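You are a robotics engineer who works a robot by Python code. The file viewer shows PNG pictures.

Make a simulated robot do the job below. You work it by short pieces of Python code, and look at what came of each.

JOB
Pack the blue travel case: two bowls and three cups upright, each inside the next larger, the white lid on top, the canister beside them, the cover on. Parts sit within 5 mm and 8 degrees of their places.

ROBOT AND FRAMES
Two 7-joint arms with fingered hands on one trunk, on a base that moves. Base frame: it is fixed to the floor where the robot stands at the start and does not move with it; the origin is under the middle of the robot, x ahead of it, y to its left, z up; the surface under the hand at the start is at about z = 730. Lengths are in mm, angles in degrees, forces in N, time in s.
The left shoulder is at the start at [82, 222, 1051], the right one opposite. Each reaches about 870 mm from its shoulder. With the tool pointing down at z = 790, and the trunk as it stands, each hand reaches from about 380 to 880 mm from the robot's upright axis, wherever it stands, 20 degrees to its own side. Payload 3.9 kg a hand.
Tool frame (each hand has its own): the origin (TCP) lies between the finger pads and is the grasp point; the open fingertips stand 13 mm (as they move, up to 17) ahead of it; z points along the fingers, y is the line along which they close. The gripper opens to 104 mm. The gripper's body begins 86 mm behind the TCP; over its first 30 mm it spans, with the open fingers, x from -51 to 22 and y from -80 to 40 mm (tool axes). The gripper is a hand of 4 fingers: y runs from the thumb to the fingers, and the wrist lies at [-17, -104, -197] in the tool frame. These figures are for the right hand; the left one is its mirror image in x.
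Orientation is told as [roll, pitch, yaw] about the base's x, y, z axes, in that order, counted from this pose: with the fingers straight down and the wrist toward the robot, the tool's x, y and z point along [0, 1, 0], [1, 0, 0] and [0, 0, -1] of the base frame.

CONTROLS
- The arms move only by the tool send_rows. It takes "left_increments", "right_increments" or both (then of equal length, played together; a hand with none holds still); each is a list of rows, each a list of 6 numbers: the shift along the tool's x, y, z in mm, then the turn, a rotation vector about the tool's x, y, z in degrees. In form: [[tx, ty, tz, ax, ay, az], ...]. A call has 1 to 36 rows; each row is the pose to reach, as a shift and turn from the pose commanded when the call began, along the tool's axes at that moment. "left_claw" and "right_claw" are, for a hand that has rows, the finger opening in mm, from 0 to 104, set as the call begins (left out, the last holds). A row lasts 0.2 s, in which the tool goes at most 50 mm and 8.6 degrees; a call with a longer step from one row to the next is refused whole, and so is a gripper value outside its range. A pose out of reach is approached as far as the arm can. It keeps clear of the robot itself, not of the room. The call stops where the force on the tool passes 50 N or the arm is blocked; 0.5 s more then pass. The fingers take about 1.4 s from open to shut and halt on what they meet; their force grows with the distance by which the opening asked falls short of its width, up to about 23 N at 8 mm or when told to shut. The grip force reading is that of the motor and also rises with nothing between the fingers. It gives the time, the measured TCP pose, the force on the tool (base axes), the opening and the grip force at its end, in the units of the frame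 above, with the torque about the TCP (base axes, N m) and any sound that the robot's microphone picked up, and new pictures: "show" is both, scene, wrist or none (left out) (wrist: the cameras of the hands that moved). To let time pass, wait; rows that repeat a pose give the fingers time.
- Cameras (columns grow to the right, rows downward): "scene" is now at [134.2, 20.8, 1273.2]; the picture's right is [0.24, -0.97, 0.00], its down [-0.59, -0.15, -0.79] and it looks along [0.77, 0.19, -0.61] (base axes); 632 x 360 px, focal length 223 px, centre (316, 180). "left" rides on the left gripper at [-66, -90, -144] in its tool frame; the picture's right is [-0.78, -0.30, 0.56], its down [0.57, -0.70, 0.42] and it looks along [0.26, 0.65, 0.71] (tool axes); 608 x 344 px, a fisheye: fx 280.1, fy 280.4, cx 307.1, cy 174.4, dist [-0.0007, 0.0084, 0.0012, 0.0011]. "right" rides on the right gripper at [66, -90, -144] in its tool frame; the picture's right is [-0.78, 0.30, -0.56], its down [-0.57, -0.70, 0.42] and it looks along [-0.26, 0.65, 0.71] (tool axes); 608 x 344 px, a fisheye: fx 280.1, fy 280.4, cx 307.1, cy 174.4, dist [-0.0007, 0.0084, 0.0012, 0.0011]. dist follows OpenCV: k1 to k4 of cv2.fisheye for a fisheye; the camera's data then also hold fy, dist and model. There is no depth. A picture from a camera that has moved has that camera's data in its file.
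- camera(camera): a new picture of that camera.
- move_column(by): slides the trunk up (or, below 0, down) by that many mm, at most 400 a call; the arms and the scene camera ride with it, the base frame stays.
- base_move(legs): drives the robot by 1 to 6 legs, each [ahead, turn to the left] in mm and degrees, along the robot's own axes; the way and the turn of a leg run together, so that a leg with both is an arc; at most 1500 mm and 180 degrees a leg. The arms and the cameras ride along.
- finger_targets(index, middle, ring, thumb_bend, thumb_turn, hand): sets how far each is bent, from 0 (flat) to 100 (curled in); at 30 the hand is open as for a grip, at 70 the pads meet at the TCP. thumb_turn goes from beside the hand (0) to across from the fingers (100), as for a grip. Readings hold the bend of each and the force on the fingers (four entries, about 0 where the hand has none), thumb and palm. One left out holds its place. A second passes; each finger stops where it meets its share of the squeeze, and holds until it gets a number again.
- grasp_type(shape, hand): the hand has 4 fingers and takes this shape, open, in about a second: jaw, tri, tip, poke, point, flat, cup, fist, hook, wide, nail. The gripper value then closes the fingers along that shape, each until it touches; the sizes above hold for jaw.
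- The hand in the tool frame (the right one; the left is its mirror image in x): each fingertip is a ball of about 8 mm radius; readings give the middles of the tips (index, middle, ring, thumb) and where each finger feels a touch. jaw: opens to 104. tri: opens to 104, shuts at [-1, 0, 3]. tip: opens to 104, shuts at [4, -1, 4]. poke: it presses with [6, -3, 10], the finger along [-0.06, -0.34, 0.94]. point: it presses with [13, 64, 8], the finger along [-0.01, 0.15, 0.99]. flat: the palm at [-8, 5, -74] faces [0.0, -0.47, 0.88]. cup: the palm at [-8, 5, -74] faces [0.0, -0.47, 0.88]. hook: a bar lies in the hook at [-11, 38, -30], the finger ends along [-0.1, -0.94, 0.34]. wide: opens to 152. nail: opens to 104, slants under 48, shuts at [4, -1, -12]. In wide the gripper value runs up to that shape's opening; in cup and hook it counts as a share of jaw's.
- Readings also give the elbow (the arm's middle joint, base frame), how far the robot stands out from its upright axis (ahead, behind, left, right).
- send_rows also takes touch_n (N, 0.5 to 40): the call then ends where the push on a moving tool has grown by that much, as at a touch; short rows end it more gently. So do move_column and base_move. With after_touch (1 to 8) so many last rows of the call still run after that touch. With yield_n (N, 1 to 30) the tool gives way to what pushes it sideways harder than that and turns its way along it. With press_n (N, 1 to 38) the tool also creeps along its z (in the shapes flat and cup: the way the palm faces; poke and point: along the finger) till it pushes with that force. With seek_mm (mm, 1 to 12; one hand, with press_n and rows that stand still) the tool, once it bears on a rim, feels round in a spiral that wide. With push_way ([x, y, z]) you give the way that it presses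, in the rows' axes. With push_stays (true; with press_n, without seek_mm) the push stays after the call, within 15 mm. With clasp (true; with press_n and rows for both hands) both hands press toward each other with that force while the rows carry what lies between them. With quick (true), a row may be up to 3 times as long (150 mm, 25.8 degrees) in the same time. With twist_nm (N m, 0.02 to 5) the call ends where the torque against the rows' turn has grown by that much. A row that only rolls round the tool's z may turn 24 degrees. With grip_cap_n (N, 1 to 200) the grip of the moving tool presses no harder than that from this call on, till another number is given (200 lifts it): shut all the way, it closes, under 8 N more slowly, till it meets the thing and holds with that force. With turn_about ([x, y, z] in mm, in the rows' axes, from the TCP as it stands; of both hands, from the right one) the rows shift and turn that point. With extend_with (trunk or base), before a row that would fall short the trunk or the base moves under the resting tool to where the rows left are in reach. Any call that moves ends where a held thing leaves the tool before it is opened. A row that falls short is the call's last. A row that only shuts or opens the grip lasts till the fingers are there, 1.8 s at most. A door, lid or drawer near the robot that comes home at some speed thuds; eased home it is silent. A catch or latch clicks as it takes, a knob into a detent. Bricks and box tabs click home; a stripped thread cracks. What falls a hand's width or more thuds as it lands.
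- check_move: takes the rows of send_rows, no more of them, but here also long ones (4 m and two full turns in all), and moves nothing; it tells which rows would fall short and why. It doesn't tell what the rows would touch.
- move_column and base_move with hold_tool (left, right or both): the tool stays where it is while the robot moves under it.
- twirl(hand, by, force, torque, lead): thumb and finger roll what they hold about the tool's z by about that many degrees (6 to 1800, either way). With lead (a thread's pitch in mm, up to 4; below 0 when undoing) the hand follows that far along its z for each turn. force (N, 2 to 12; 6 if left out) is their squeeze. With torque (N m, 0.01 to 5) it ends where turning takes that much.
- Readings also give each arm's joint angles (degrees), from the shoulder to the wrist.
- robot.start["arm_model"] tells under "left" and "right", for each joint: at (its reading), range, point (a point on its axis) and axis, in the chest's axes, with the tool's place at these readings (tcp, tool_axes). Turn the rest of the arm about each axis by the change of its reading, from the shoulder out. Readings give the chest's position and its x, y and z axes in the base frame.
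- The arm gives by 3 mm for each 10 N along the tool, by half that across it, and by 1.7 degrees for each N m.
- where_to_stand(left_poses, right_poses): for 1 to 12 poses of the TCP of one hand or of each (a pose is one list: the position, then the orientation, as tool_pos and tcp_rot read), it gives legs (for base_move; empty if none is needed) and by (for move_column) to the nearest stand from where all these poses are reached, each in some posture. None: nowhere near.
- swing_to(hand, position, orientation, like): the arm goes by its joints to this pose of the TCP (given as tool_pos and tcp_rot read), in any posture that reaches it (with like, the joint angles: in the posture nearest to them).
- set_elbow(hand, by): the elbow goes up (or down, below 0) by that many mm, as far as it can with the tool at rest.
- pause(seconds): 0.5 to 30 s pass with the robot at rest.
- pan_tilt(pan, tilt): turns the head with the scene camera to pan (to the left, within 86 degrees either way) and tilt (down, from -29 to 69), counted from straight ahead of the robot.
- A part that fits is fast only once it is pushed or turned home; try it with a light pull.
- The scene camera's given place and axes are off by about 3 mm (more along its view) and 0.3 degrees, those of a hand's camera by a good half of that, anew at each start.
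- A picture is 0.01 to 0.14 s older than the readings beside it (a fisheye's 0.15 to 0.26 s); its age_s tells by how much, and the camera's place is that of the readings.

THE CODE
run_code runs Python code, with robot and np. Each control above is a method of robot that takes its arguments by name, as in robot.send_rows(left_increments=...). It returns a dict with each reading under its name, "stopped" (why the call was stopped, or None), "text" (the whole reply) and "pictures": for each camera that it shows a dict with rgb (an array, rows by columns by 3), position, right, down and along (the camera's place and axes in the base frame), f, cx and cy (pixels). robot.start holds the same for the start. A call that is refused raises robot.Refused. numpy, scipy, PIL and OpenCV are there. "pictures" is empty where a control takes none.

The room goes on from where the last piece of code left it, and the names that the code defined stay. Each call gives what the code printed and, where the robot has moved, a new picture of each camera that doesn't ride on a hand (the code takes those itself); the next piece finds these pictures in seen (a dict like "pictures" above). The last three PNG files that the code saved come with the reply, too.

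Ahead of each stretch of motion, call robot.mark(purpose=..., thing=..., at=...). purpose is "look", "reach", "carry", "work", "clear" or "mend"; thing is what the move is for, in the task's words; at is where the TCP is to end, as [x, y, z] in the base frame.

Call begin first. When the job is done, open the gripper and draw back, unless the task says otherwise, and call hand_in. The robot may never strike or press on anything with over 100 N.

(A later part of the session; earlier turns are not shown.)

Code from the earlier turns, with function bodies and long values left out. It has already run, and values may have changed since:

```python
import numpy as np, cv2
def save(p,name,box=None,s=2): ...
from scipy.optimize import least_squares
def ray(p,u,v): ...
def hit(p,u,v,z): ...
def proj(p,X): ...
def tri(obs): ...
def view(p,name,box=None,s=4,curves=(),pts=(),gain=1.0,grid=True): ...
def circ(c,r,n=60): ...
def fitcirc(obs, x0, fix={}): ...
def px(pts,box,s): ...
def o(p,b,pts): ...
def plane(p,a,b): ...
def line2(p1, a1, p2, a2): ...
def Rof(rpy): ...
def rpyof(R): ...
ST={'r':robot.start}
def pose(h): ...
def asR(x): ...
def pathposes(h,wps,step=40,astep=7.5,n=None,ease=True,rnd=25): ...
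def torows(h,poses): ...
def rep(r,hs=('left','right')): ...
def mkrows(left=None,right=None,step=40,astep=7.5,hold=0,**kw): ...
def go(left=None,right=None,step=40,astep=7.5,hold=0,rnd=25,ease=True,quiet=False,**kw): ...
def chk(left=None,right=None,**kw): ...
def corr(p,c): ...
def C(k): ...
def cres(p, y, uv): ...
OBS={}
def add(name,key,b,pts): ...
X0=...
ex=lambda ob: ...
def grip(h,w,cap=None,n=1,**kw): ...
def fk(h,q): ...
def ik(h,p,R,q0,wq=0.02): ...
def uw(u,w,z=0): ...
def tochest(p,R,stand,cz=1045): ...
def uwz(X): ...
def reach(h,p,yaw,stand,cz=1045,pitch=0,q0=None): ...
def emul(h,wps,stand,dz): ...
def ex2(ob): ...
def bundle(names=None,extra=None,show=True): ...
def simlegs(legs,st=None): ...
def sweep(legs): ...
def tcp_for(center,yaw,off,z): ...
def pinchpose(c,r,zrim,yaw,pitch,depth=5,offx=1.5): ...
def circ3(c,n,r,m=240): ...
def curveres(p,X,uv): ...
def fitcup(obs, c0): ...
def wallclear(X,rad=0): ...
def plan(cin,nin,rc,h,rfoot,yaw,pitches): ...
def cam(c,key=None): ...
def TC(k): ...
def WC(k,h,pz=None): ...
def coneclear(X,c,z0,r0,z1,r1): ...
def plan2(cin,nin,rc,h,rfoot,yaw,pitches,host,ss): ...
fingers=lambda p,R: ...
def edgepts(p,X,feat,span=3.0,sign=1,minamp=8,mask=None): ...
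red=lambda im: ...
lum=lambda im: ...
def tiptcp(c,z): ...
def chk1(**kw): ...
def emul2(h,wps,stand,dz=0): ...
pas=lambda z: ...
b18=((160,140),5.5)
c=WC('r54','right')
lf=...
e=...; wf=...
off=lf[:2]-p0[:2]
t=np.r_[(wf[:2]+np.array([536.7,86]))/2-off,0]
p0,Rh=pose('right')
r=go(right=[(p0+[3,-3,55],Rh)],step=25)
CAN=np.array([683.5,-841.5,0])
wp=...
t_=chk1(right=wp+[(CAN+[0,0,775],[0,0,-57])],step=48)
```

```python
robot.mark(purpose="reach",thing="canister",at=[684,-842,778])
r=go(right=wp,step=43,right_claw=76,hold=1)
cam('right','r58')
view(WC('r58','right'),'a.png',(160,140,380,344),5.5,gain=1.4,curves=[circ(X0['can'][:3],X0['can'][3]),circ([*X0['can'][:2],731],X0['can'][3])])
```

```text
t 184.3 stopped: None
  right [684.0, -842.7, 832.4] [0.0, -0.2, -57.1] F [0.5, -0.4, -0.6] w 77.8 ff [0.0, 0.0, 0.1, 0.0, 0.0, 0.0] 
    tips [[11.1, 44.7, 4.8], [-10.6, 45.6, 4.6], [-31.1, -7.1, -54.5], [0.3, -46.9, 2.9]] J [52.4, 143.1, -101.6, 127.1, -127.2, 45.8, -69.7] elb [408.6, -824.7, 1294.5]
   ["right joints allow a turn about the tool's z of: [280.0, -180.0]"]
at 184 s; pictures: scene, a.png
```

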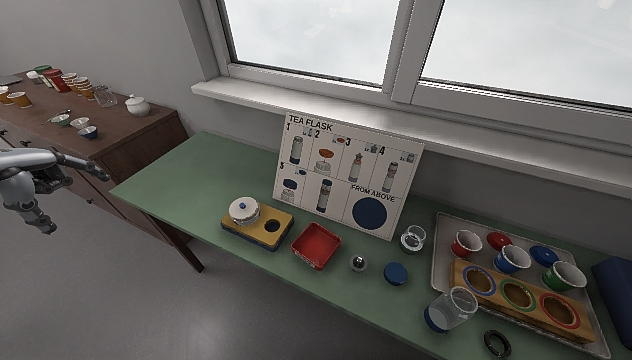

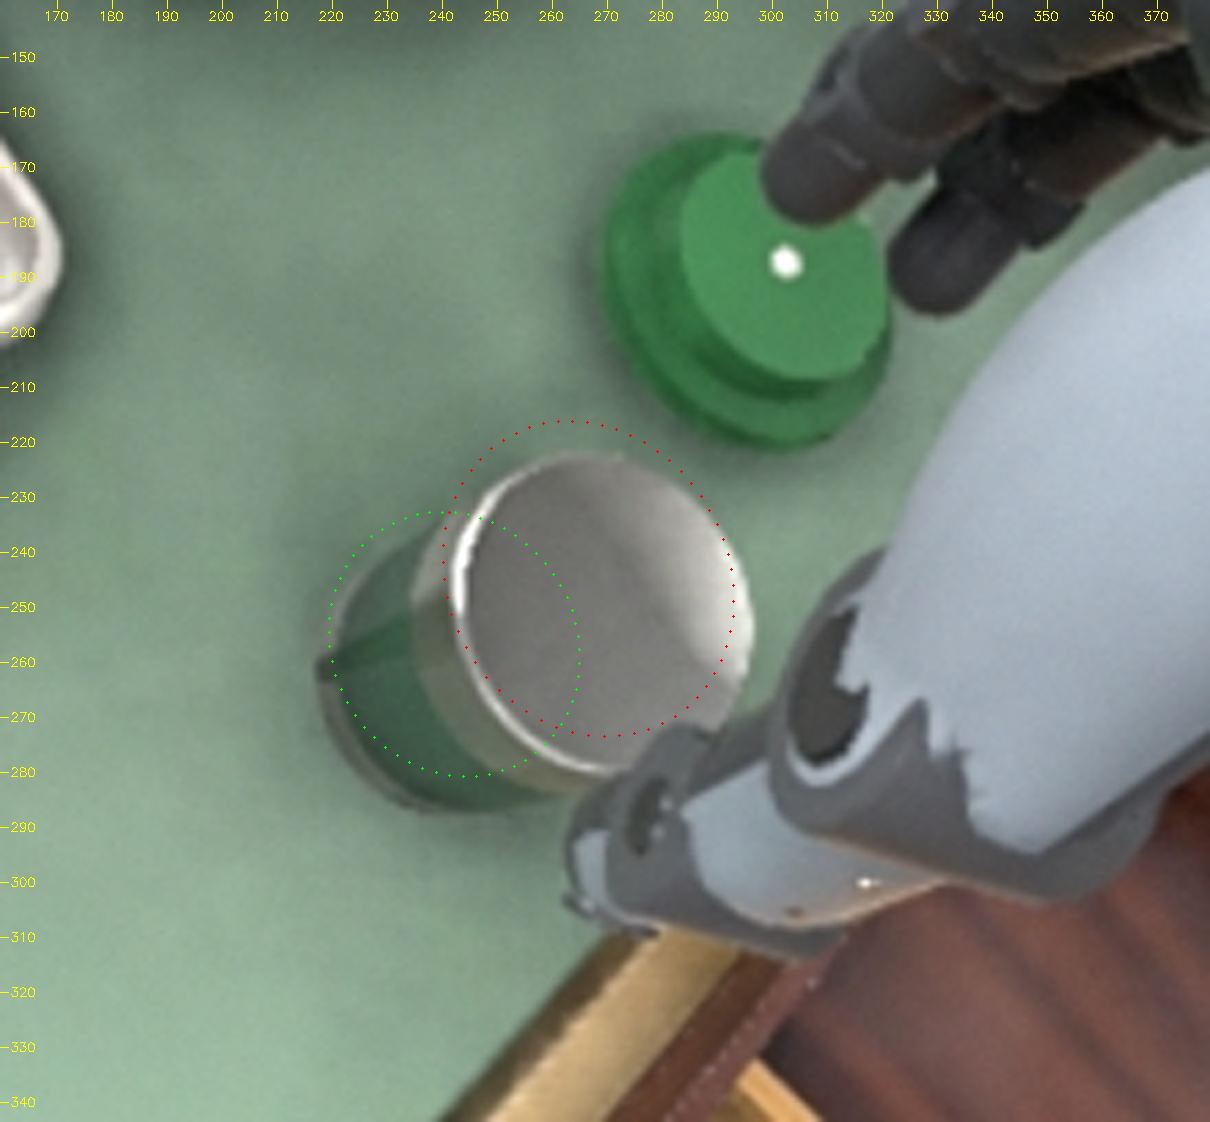

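```python
c=WC('r58','right')
top=px([(450,585),(468,515),(520,466),(585,451),(655,470),(720,530),(755,620),(740,690),(600,776),(530,745),(475,675)],*b18)
bot=px([(335,615),(316,670),(330,735),(375,790),(440,814)],*b18)
def resc(x): return np.r_[cres(c,[x[0],x[1],x[2],x[3]],top),cres(c,[x[0],x[1],732,x[3]-0.2],bot)]
s=least_squares(resc,[680,-838,788,23]); print(s.x,np.sqrt(np.mean(s.fun**2)))
f,e=fitcirc([(c,top),(C('s9'),OBS['can'][0][1]),(C('r1'),OBS['can'][1][1])],X0['can']); print(f,e)
cn_=s.x
```

```text
[ 678.6 -835.1  793.3   22.9] 0.40898107620033425
[ 678.8 -836.9  789.9   23.4] 0.7865753832476554
at 184 s; pictures: none, as the robot has not moved
```

```python
R_=Rof([0,0,-57]); t=np.array([678.7,-835.8,0])-R_@np.array([-0.3,0.8,0])
r=go(right=[(t+[0,0,808],[0,0,-57]),(t+[0,0,790],[0,0,-57])],step=15,rnd=10,right_claw=68,quiet=True)
r=go(right=[(t+[0,0,775],[0,0,-57])],step=5,touch_n=3,ease=False)
r=grip('right',25,10)
cam('right','r59')
view(WC('r59','right'),'a.png',(180,120,400,324),5.5,gain=1.4,curves=[circ([678.7,-835.8,792],23),circ([678.7,-835.8,732],23)])
```

```text
t 186.8 stopped: None
  right [678.9, -833.2, 774.5] [0.0, -0.1, -57.0] F [-0.6, 0.1, -0.3] w 68.1 ff [0.0, 0.1, 0.0, 0.1, 0.0, 0.0] 
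    tips [[10.5, 41.6, 3.9], [-11.1, 42.0, 2.9], [-31.1, -7.1, -54.5], [0.1, -43.2, 2.3]] J [52.3, 131.7, -107.6, 124.9, -138.9, 47.0, -54.6] elb [460.4, -834.5, 1275.2]
   ["right joints allow a turn about the tool's z of: [280.0, -140.0]"]
t 188.3 stopped: None
  right [679.0, -833.1, 774.3] [0.0, -0.1, -57.0] F [0.6, -0.4, 0.5] w 38.3 ff [6.0, 3.8, 0.0, 0.0, 9.5, 0.1] 
    tips [[9.3, 26.0, 5.1], [-10.8, 25.3, 3.7], [-29.6, -7.0, -58.5], [-0.1, -29.0, 3.1]] J [52.3, 131.6, -107.7, 124.9, -139.0, 47.0, -54.5] elb [460.4, -834.5, 1275.2]
   ['left_mean force: [0.01, 0.19, 0.14]', 'right_mean force: [0.12, -0.23, 0.28]', 'right_touch: [[7.0, 21.2, 4.1], [-8.3, 19.4, 3.5], -, [1.5, -23.6, 3.2]]', "right joints allow a turn about the tool's z of: [280.0, -140.0]"]
   grip 9.9 bend [56.0, 57.0, 98.0, 55.0, 100.0]
at 188 s; pictures: scene, a.png
```

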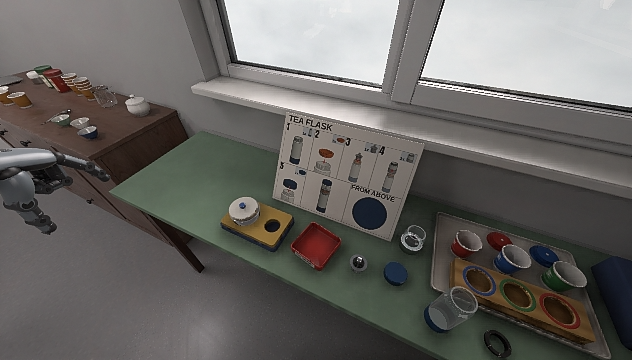

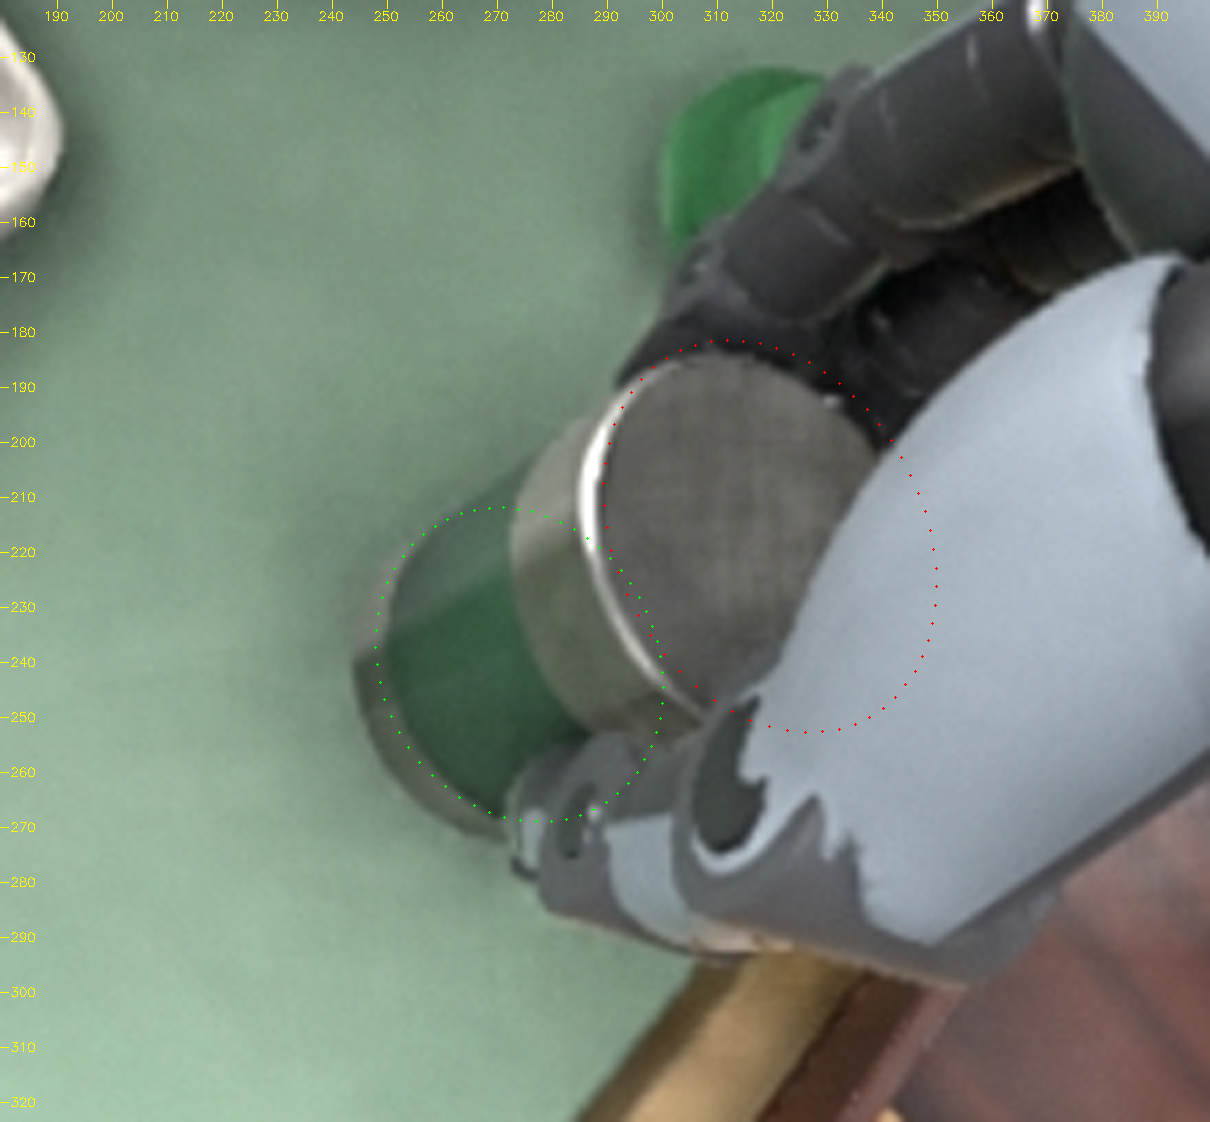

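```python
robot.mark(purpose="carry",thing="canister",at=[558,-11,784])
p0,Rh=pose('right')
W2=np.array([558,-11.4,0])
wp=[(p0+[4,0,55],Rh),([790,-790,890],[0,0,-40]),(uw(680,-620,950),[0,0,0]),(uw(620,-330,930),[0,0,30]),(W2+[3,-8,865],[0,0,45]),(W2+[0,0,828],[0,0,45])]
t_=chk1(right=wp+[(W2+[0,0,783],[0,0,45])],step=48); print(t_)
if 'every' in t_:
    r=go(right=wp,step=38,hold=1)
    cam('right','r60'); cam('scene','s60')
    view(WC('r60','right'),'a.png',(160,120,400,344),5,gain=1.3,curves=[circ(X0['well2'][:3],X0['well2'][3])])
```

```text
every row is in reach
t 195.0 stopped: None
  right [555.8, -12.0, 824.6] [-0.1, 0.0, 45.1] F [-1.0, -0.5, -1.2] w 36.0 ff [6.7, 4.1, 0.0, 0.0, 9.9, 0.0] 
    tips [[8.6, 25.4, 3.9], [-11.6, 23.7, 3.3], [-30.9, -4.5, -63.7], [-0.1, -29.0, 3.1]] J [80.9, 13.2, -77.9, 79.5, -134.6, 70.8, -105.6] elb [636.6, -401.6, 1099.5]
   ['right_touch: [[7.1, 21.3, 3.5], [-9.3, 19.3, 4.0], -, [1.1, -23.9, 2.6]]', "right joints allow a turn about the tool's z of: [60.0, -40.0]"]
at 195 s; pictures: scene, a.png
```

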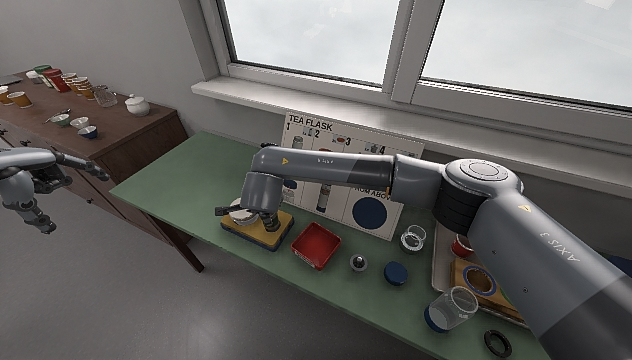

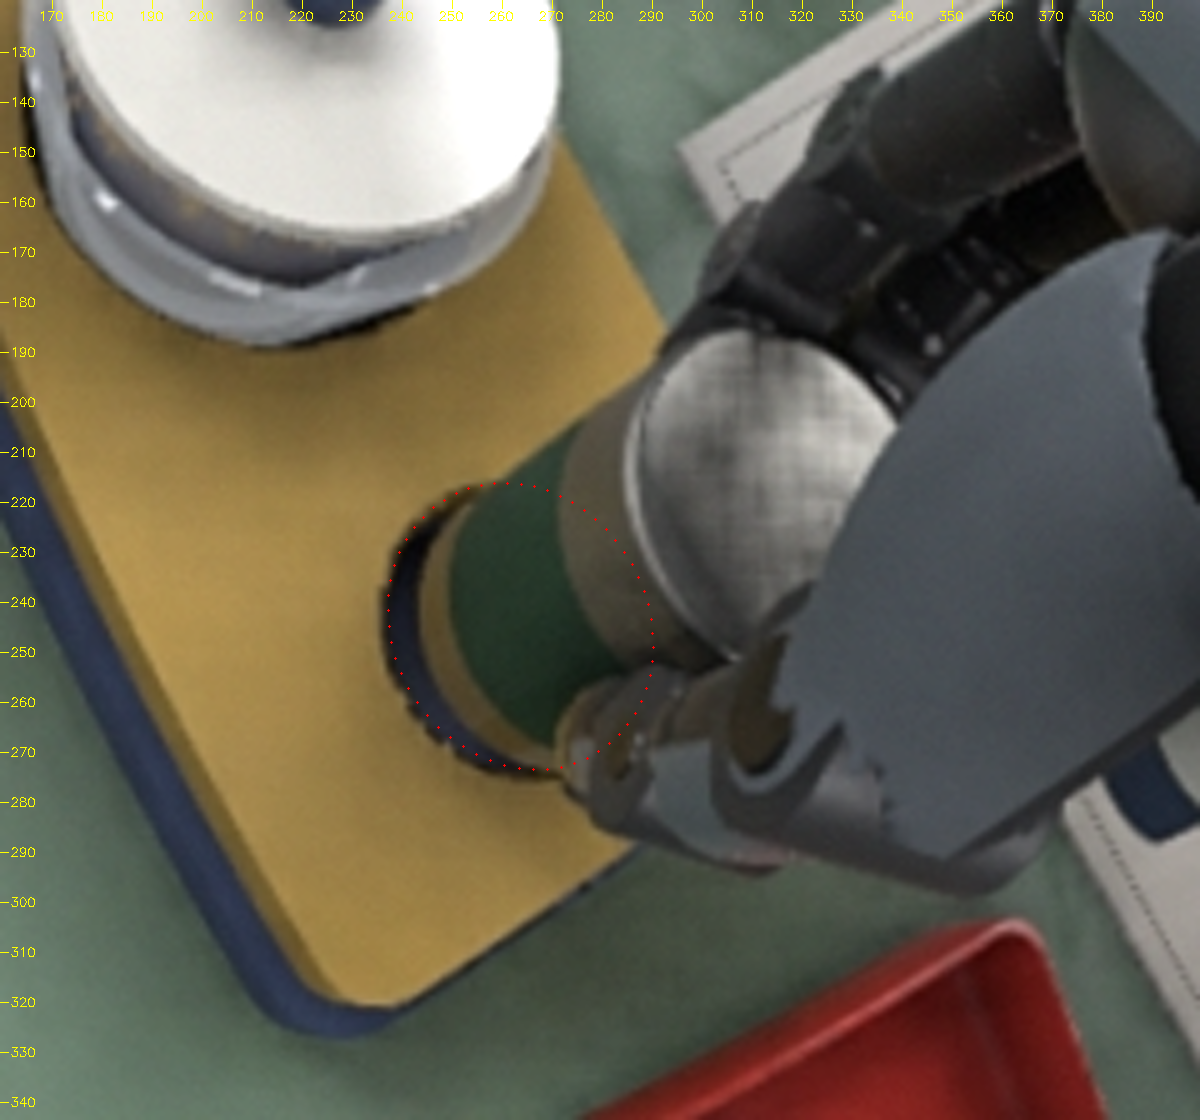

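```python
import inspect
print(pose('right'))
print(X0)
```

```text
(array([555.8, -12. , 824.6]), array([[-0.7,  0.7,  0. ],
       [ 0.7,  0.7, -0. ],
       [-0. , -0. , -1. ]]))
{'glass0': array([713.6, 293.8, 781.3,  45.9]), 'green': array([578.4, 257.4, 764.5,  29.6]), 'yellow': array([673.3, 163.5, 766.3,  26.5]), 'red': array([472.9, 189.8, 765.4,  23.1]), 'well': array([537.6,  84.1, 765.2,  42.6]), 'well2': array([557.9, -11.4, 765.4,  24.4]), 'glass': array([692.1, 239.3, 781.3,  46.1]), 'glassin': array([692.1, 239.4, 736.5,  31.9]), 'wb': array([  971.6, -1029.6,   784.5,    42.5]), 'lid': array([  833.8, -1052.6,   733. ,    43.3]), 'can': array([ 683.5, -841.5,  783.5,   23.3]), 'wbin': array([  971.8, -1029.6,   736.7,    26.9]), 'greenin': [578, 257, 736, 14]}
at 195 s; pictures: none, as the robot has not moved
```

```python
cam('right','r61'); cam('scene','s61')
p0,R0=pose('right'); print(p0,ST['r']['right_tcp_rot'])
w=WC('r61','right')
cc=p0+R0@np.array([1,-1.3,0])
print('can centre',cc)
view(w,'a.png',box=(200,150,360,300),s=6,curves=[circ([557.9,-11.4,765.4],24.4),circ([cc[0],cc[1],p0[2]-43],23),circ([cc[0],cc[1],p0[2]+17],23)],gain=1.2)
view(w,'b.png',box=(200,150,360,300),s=6,gain=1.2)
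view(C('s61'),'c.png',s=2)
```

```text
[555.8 -12.  824.6] [-0.1, 0.0, 45.1]
can centre [554.2 -12.2 824.6]
at 195 s; pictures: a.png, b.png, c.png
```

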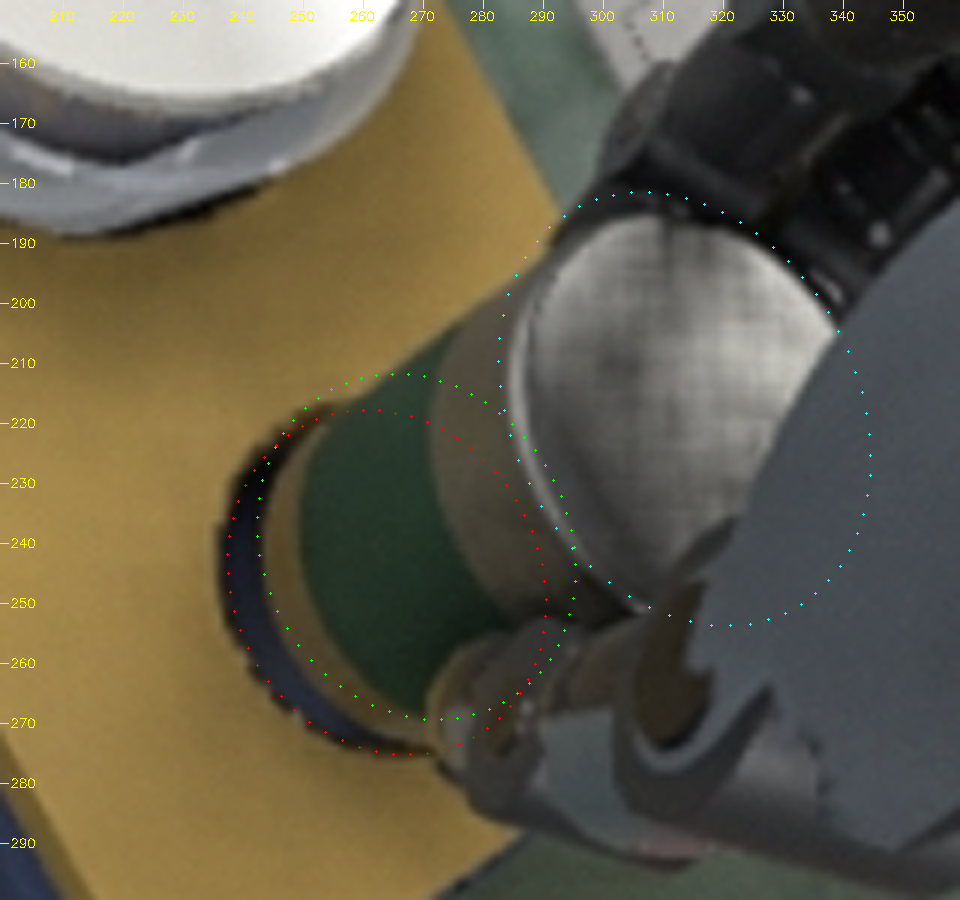

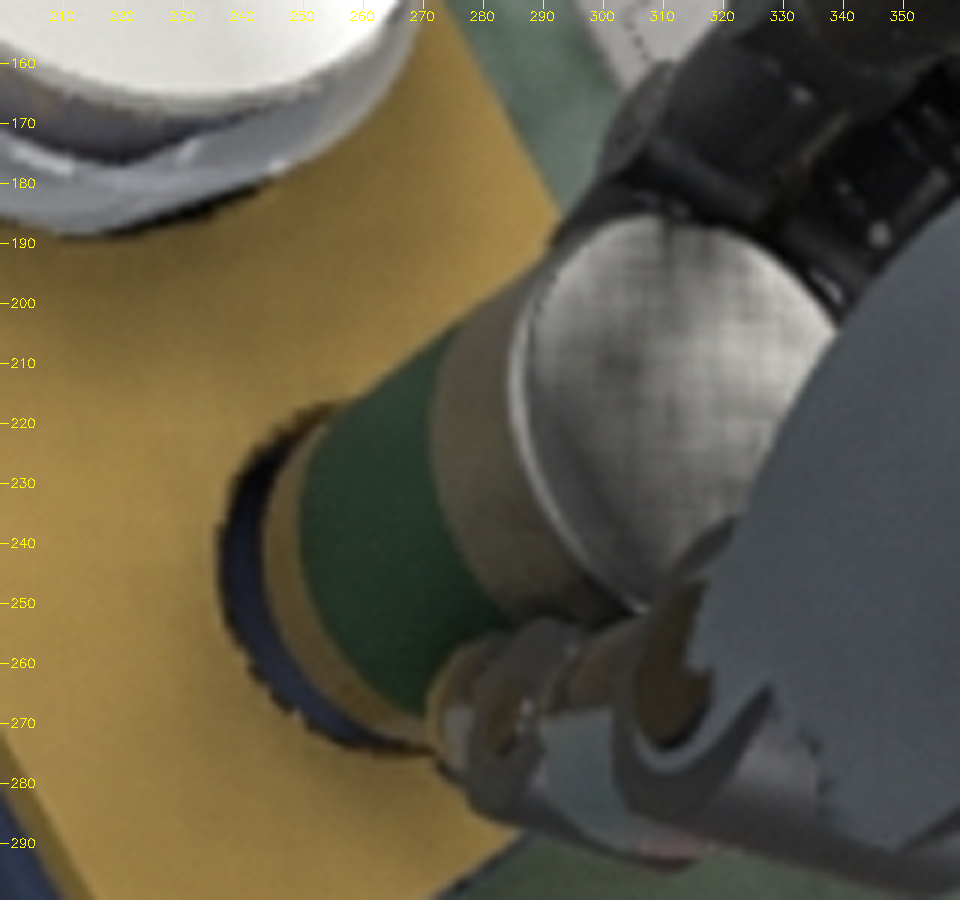

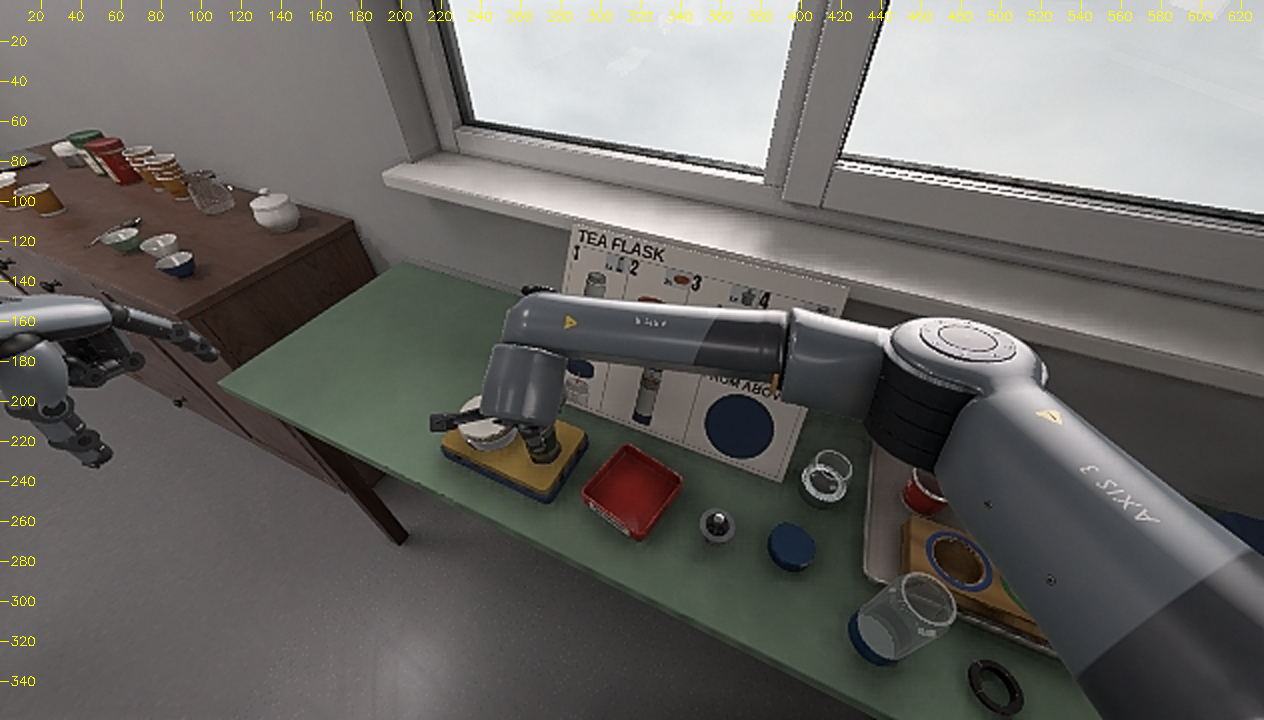

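```python
we=px([(333,403),(290,418),(250,455),(225,500),(218,555),(228,620),(262,680),(310,725),(360,750),(410,756)],(200,150),6)
fe=px([(325,425),(290,460),(268,510),(264,560),(275,620),(305,675),(350,720),(400,742)],(200,150),6)
te=px([(650,213),(580,232),(530,290),(508,370),(518,460),(560,545),(620,605),(730,225),(800,280),(835,340)],(200,150),6)
print('well',fitcirc([(w,we)],[557.9,-11.4,765.4,24.4],{2:765.4}))
print('well',fitcirc([(w,we)],[557.9,-11.4,765.4,24.4],{2:765.4,3:24.4}))
for z in (778,780,782,784,786):
    print('foot',z,fitcirc([(w,fe)],[554,-12,z,23],{2:z}))
for z in (836,838,840,842,844):
    print('top',z,fitcirc([(w,te)],[554,-12,z,23],{2:z}))
print(w['position'])
print(ST['r']['right_fingertips'],ST['r']['right_wrist_force'])
```

```text
well (array([557.2, -11. , 765.4,  25.3]), np.float64(0.15743310650062467))
well (array([556.3, -11.7, 765.4,  24.4]), np.float64(0.5196318398158217))
foot 778 (array([557.9, -13.4, 778. ,  23.5]), np.float64(0.09369868271934433))
foot 780 (array([557.2, -14.4, 780. ,  23.2]), np.float64(0.09369822599082366))
foot 782 (array([556.5, -15.4, 782. ,  23. ]), np.float64(0.09369569098949634))
foot 784 (array([555.7, -16.3, 784. ,  22.8]), np.float64(0.09369603867753716))
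foot 786 (array([555. , -17.3, 786. ,  22.5]), np.float64(0.0936983652861455))
top 836 (array([558.8,  -9.7, 836. ,  24. ]), np.float64(0.4572255640987137))
top 838 (array([557.8, -11.1, 838. ,  23.7]), np.float64(0.45722556754510857))
top 840 (array([556.7, -12.6, 840. ,  23.3]), np.float64(0.4572255716037806))
top 842 (array([555.7, -14. , 842. ,  22.9]), np.float64(0.45722557925818563))
top 844 (array([554.7, -15.4, 844. ,  22.6]), np.float64(0.45722558273314035))
[ 490.1 -104.3  968.7]
[[8.6, 25.4, 3.9], [-11.6, 23.7, 3.3], [-30.9, -4.5, -63.7], [-0.1, -29.0, 3.1]] [-1.0, -0.5, -1.2]
at 195 s; pictures: none, as the robot has not moved
```

```python
robot.mark(purpose='carry',thing='canister',at=[555.8,-8.8,784])
r=go(right=[([555.8,-8.8,818],[0,0,45]),([555.8,-8.8,812.5],[0,0,45])],step=6,touch_n=2.5)
cam('right','r62'); w=WC('r62','right'); p0,R0=pose('right'); print(p0)
view(w,'b.png',box=(200,150,360,300),s=6,gain=1.3)
```

```text
t 196.1 stopped: None
  right [558.6, -10.0, 810.4] [-0.1, 0.0, 45.1] F [0.0, -1.2, 0.1] w 36.0 ff [6.6, 4.1, 0.0, 0.0, 9.9, 0.0] 
    tips [[8.6, 25.4, 3.9], [-11.6, 23.7, 3.3], [-30.9, -4.5, -63.7], [-0.1, -29.0, 3.1]] J [80.1, 12.3, -78.8, 77.8, -135.3, 69.4, -105.7] elb [633.8, -400.6, 1095.2]
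   ['right_touch: [[6.9, 21.3, 4.2], [-8.7, 19.5, 3.5], -, [1.3, -23.9, 2.4]]', "right joints allow a turn about the tool's z of: [60.0, -40.0]"]
[558.6 -10.  810.4]
at 196 s; pictures: scene, b.png
```

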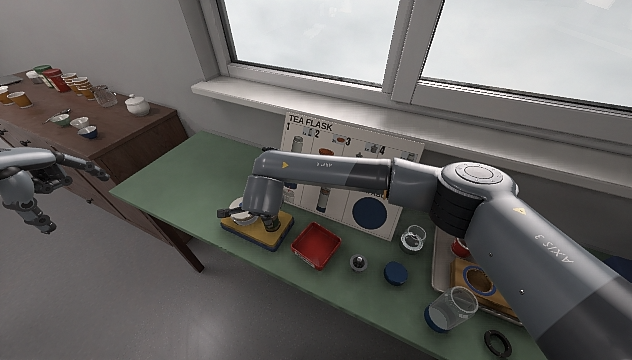

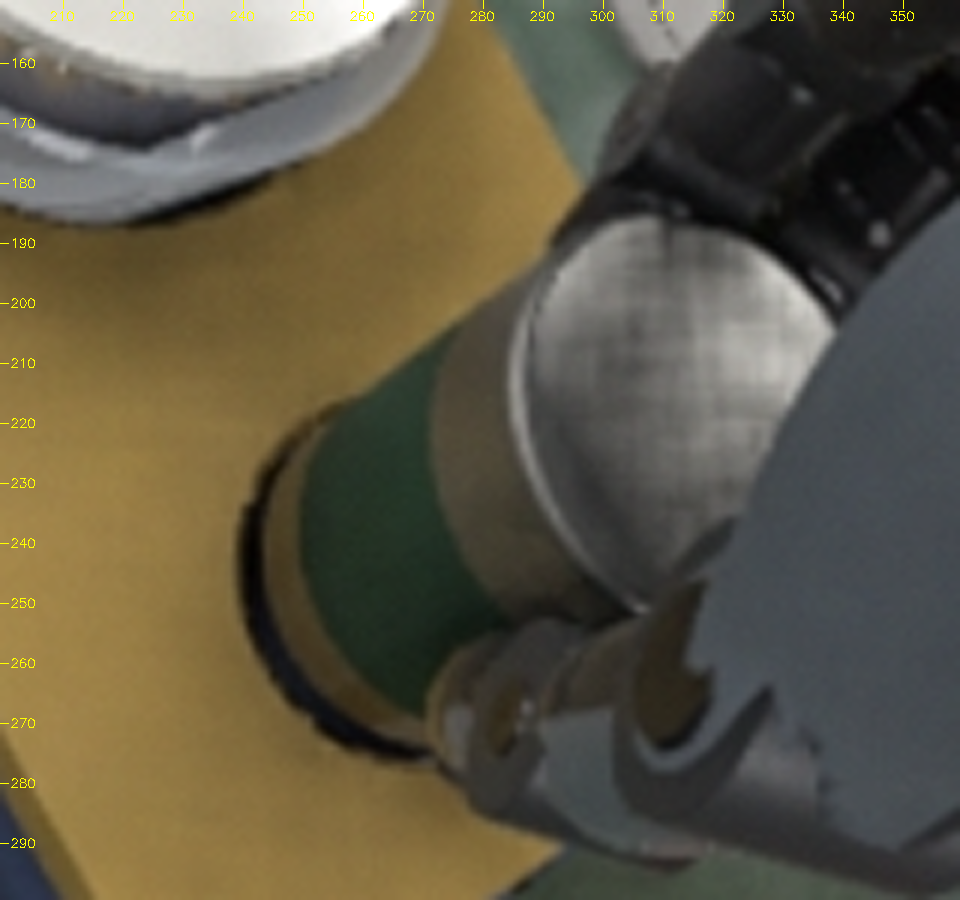

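```python
we=px([(335,402),(290,432),(255,480),(238,545),(245,620),(280,685),(330,735),(380,758),(420,763)],(200,150),6)
print('well',fitcirc([(w,we)],[557.9,-11.4,765.4,24.4],{2:765.4}))
print('well',fitcirc([(w,we)],[557.9,-11.4,765.4,25.3],{2:765.4,3:25.3}))
for dz in (42.6,44.6,46.6):
    z=p0[2]-dz
    print('foot',z,fitcirc([(w,fe)],[554,-12,z,23],{2:z}))
```

```text
well (array([558.5, -13.9, 765.4,  24.6]), np.float64(0.19391323967351182))
well (array([559.2, -13.3, 765.4,  25.3]), np.float64(0.3945850921027286))
foot 767.8 (array([559.3, -13.4, 767.8,  23. ]), np.float64(0.09369865466826344))
foot 765.8 (array([560. , -12.4, 765.8,  23.2]), np.float64(0.09369864663470658))
foot 763.8 (array([560.7, -11.4, 763.8,  23.5]), np.float64(0.09369631047377087))
at 196 s; pictures: none, as the robot has not moved
```

```python
p0,R0=pose('right')
r=go(right=[(p0+[-0.8,-0.6,-1],R0),(p0+[-0.8,-0.6,-32],R0)],step=3,rnd=0,touch_n=3)
cam('right','r63'); w=WC('r63','right'); print(pose('right')[0])
view(w,'b.png',box=(200,150,360,300),s=6,gain=1.3)
```

```text
t 198.6 stopped: stopped in row 10 (right hand): the force on the tool changed by as much as was asked; the commanded pose now lies on the row's line, as far along as the tool got
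  right [559.4, -11.3, 806.7] [-0.4, 0.0, -0.3] F [-0.5, -0.8, -0.3] w 36.1 ff [6.7, 4.4, 0.0, 0.0, 10.3, 0.0] 
    tips [[8.6, 25.4, 3.9], [-11.6, 23.7, 3.3], [-30.9, -4.5, -63.7], [-0.1, -29.0, 3.1]] J [86.3, -4.9, -80.3, 55.3, -130.4, 92.2, -71.3] elb [565.6, -334.7, 1099.4]
   ['right_touch: [[6.8, 20.7, 4.1], [-8.9, 18.5, 3.5], -, [0.8, -24.4, 3.6]]', "right joints allow a turn about the tool's z of: [10.0, -90.0]", "stopped in row 10 (right hand): the force on the tool changed by as much as was asked; the commanded pose now lies on the row's line, as far along as the tool got"]
[559.4 -11.3 806.7]
at 199 s; pictures: scene, b.png
```

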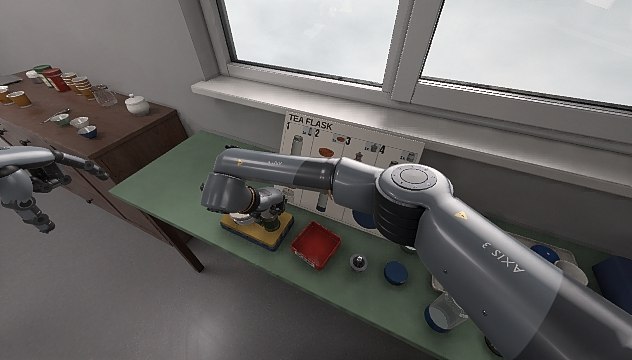

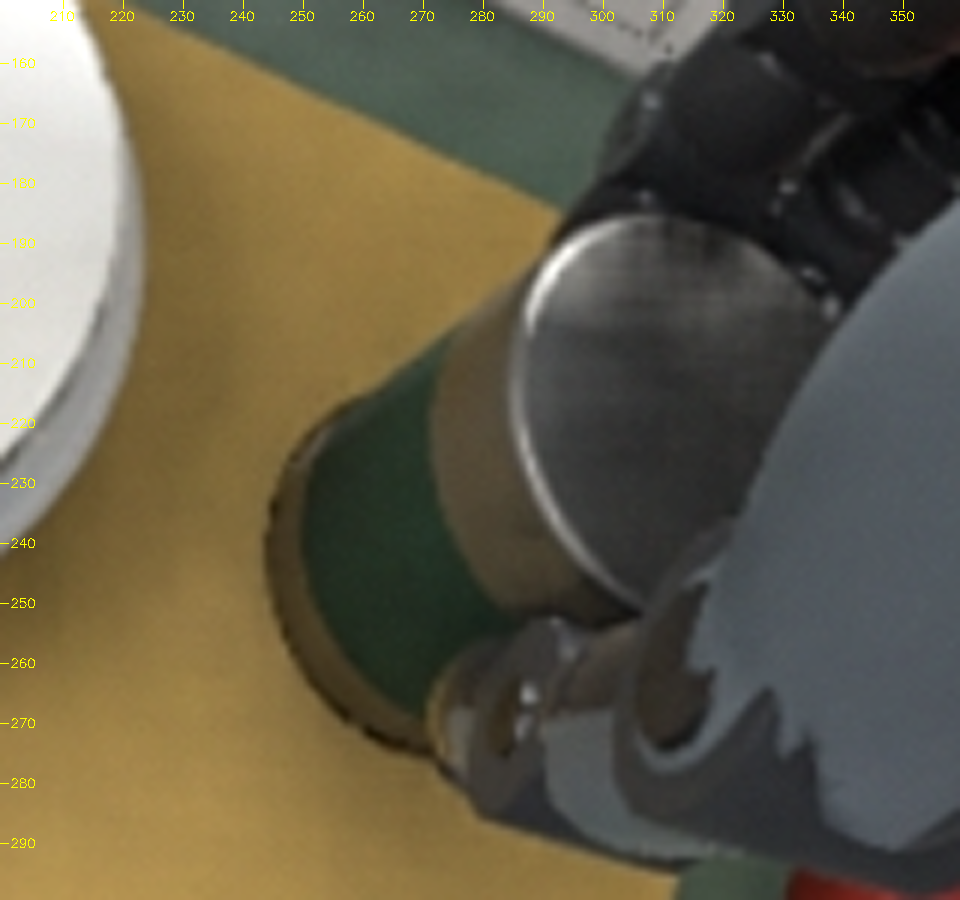

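```python
R0=np.array([[0,1,0],[1,0,0],[0,0,-1]],float)
print(Rof([0,0,0]))
pp,RR=pose('right'); print(pp,RR)
w=WC('r63','right')
we=px([(360,397),(320,420),(285,470),(266,530),(268,590),(290,660),(330,712),(375,742),(415,752)],(200,150),6)
print('well',fitcirc([(w,we)],[557.9,-11.4,765.4,24.6],{2:765.4}))
print('well',fitcirc([(w,we)],[557.9,-11.4,765.4,24.6],{2:765.4,3:24.6}))
for dz in (42.6,44.6,46.6):
    z=pp[2]-dz
    print('foot',z,fitcirc([(w,fe)],[554,-12,z,23],{2:z}))
print(ST['r']['right_wrist_force'], [k for k in ST['r'].keys()])
view(w,'b.png',box=(230,200,300,290),s=11,gain=1.8)
view(C('s61'),'c.png',box=(200,170,320,270),s=8)
cam('scene','s63'); view(C('s63'),'d.png',box=(200,170,320,270),s=8)
```

```text
[[ 0.  1.  0.]
 [ 1.  0.  0.]
 [ 0.  0. -1.]]
[559.4 -11.3 806.7] [[ 0.  1. -0.]
 [ 1. -0. -0.]
 [-0.  0. -1.]]
well (array([556.3, -13. , 765.4,  24.5]), np.float64(0.3817403201862037))
well (array([556.4, -13.1, 765.4,  24.6]), np.float64(0.38633057209821126))
foot 764.1 (array([556.1, -12. , 764.1,  23. ]), np.float64(0.09203197683157531))
foot 762.1 (array([557. , -12.8, 762.1,  23.2]), np.float64(0.09203200300245236))
foot 760.1 (array([558. , -13.5, 760.1,  23.5]), np.float64(0.09203199966825124))
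[-0.5, -0.8, -0.3] ['stopped', 'text', 'time', 'left_tool_pos', 'left_tcp_rot', 'left_wrist_force', 'left_ft_torque', 'left_width', 'left_finger_force', 'left_shape', 'left_bend', 'left_finger forces', 'left_fingertips', 'left_joint angles', 'left_elbow', 'right_tool_pos', 'right_tcp_rot', 'right_wrist_force', 'right_ft_torque', 'right_width', 'right_finger_force', 'right_shape', 'right_bend', 'right_finger forces', 'right_fingertips', 'right_touch', 'right_joint angles', 'right_elbow', "right joints allow a turn about the tool's z of", 'trunk travel left (down, up)', 'robot x, y, heading', 'stands out', 'chest position', 'chest axes', 'head pan, tilt', 'stopped in row 10 (right hand)', 'pictures']
at 199 s; pictures: b.png, c.png, d.png
```

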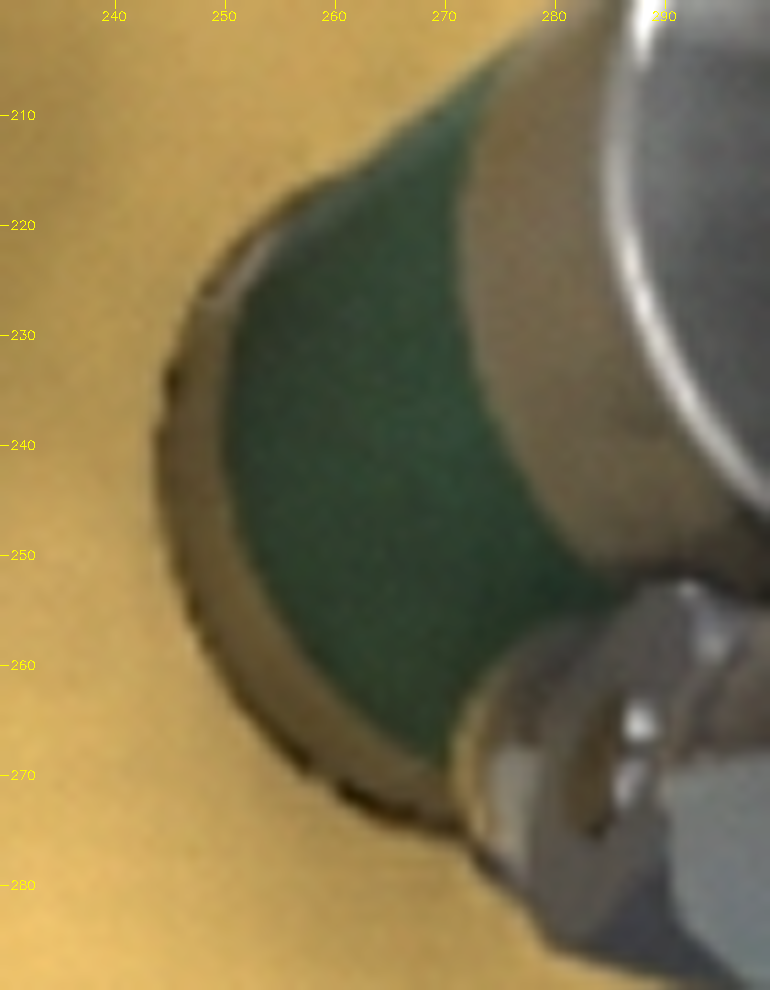

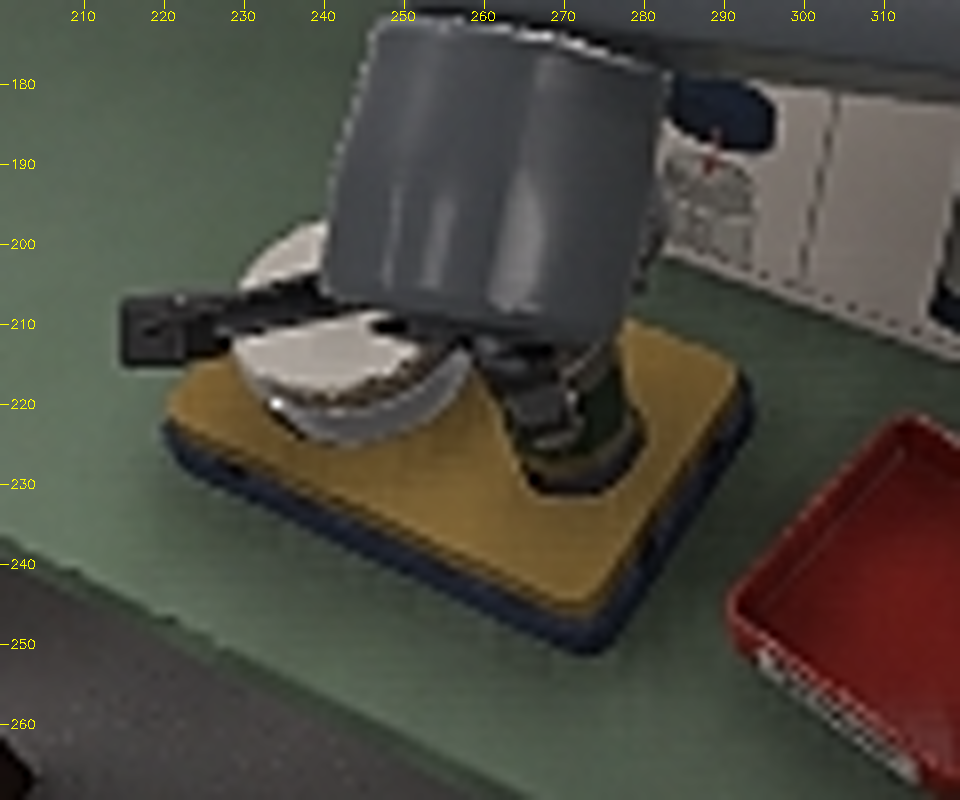

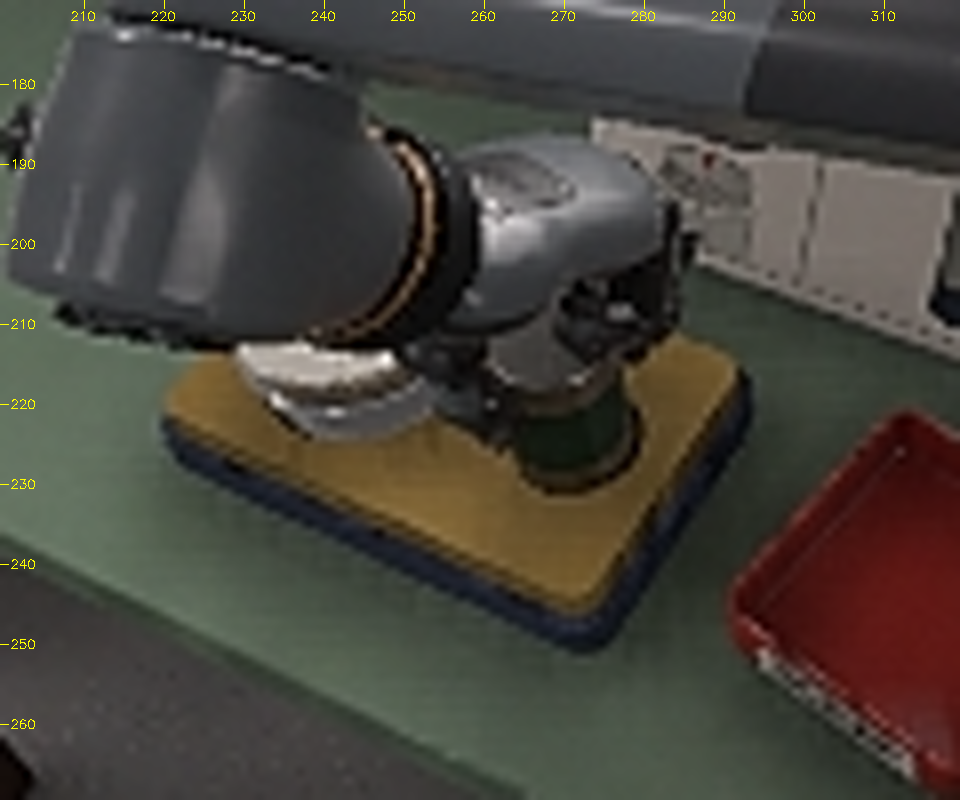

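```python
pp,RR=pose('right')
robot.mark(purpose='carry',thing='canister',at=[558,-12,784])
d=np.array([0.5,-1.3,0])
r=go(right=[(pp+d+[0,0,-0.2],None),(pp+d+[0,0,-28],None)],step=3,rnd=0,touch_n=3.5)
cam('right','r64'); w=WC('r64','right'); print(pose('right')[0])
view(w,'b.png',box=(200,150,360,300),s=6,gain=1.3)
```

```text
t 199.8 stopped: stopped in row 3 (right hand): the force on the tool changed by as much as was asked; the commanded pose now lies on the row's line, as far along as the tool got
  right [559.9, -10.5, 807.0] [-0.4, 0.0, -0.2] F [-0.6, -0.1, -1.1] w 36.7 ff [6.6, 4.4, 0.0, 0.1, 9.9, 0.0] 
    tips [[8.6, 25.4, 3.9], [-11.6, 23.7, 3.3], [-30.9, -4.5, -63.7], [-1.1, -29.8, 3.2]] J [86.2, -4.7, -80.5, 55.6, -130.3, 92.1, -71.1] elb [570.4, -336.0, 1099.5]
   ['right_touch: [[6.9, 20.0, 3.7], [-9.2, 19.7, 4.3], -, [-0.4, -23.9, 2.9]]', "right joints allow a turn about the tool's z of: [10.0, -90.0]", "stopped in row 3 (right hand): the force on the tool changed by as much as was asked; the commanded pose now lies on the row's line, as far along as the tool got"]
[559.9 -10.5 807. ]
at 200 s; pictures: scene, b.png
```

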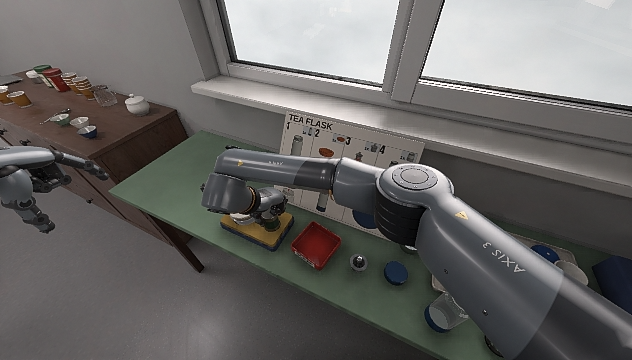

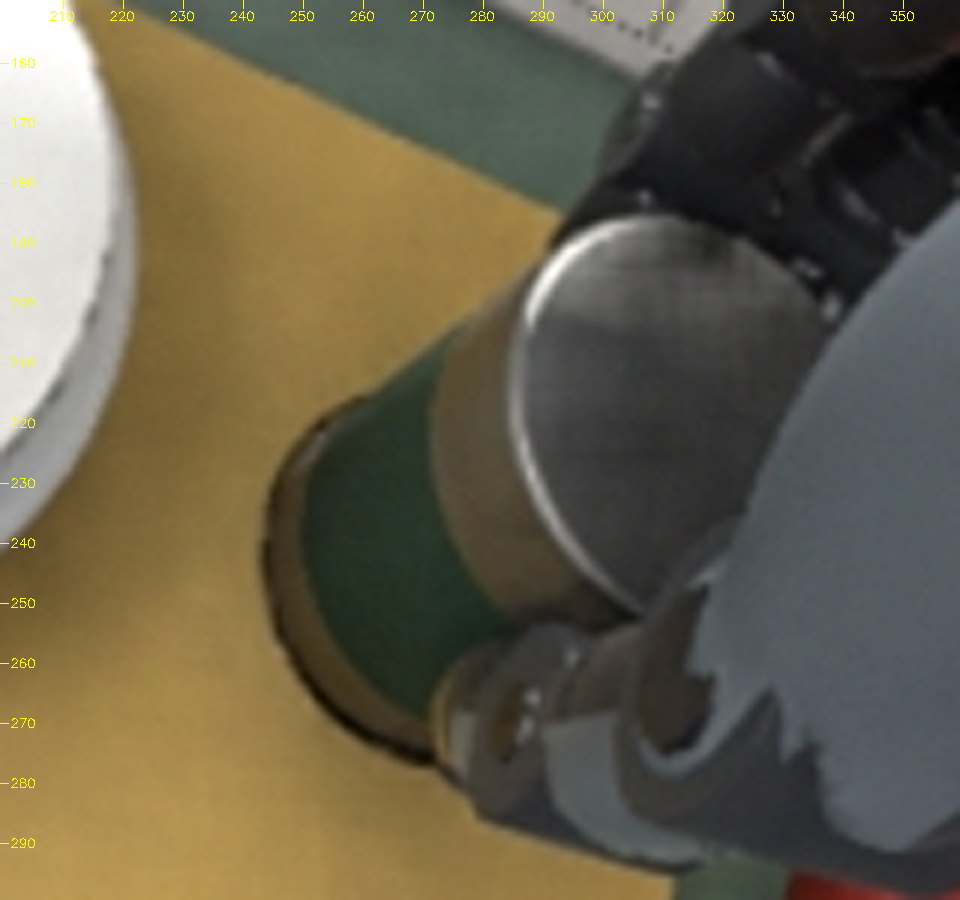

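```python
view(w,'b.png',box=(230,200,300,290),s=11,gain=1.8)
cam('scene','s64'); view(C('s64'),'d.png',box=(250,200,300,245),s=18,gain=1.8)
print(ST['r']['right_ft_torque'],ST['r']['right_wrist_force'])
```

```text
[0.02, 0.02, 0.02] [-0.6, -0.1, -1.1]
at 200 s; pictures: b.png, d.png
```

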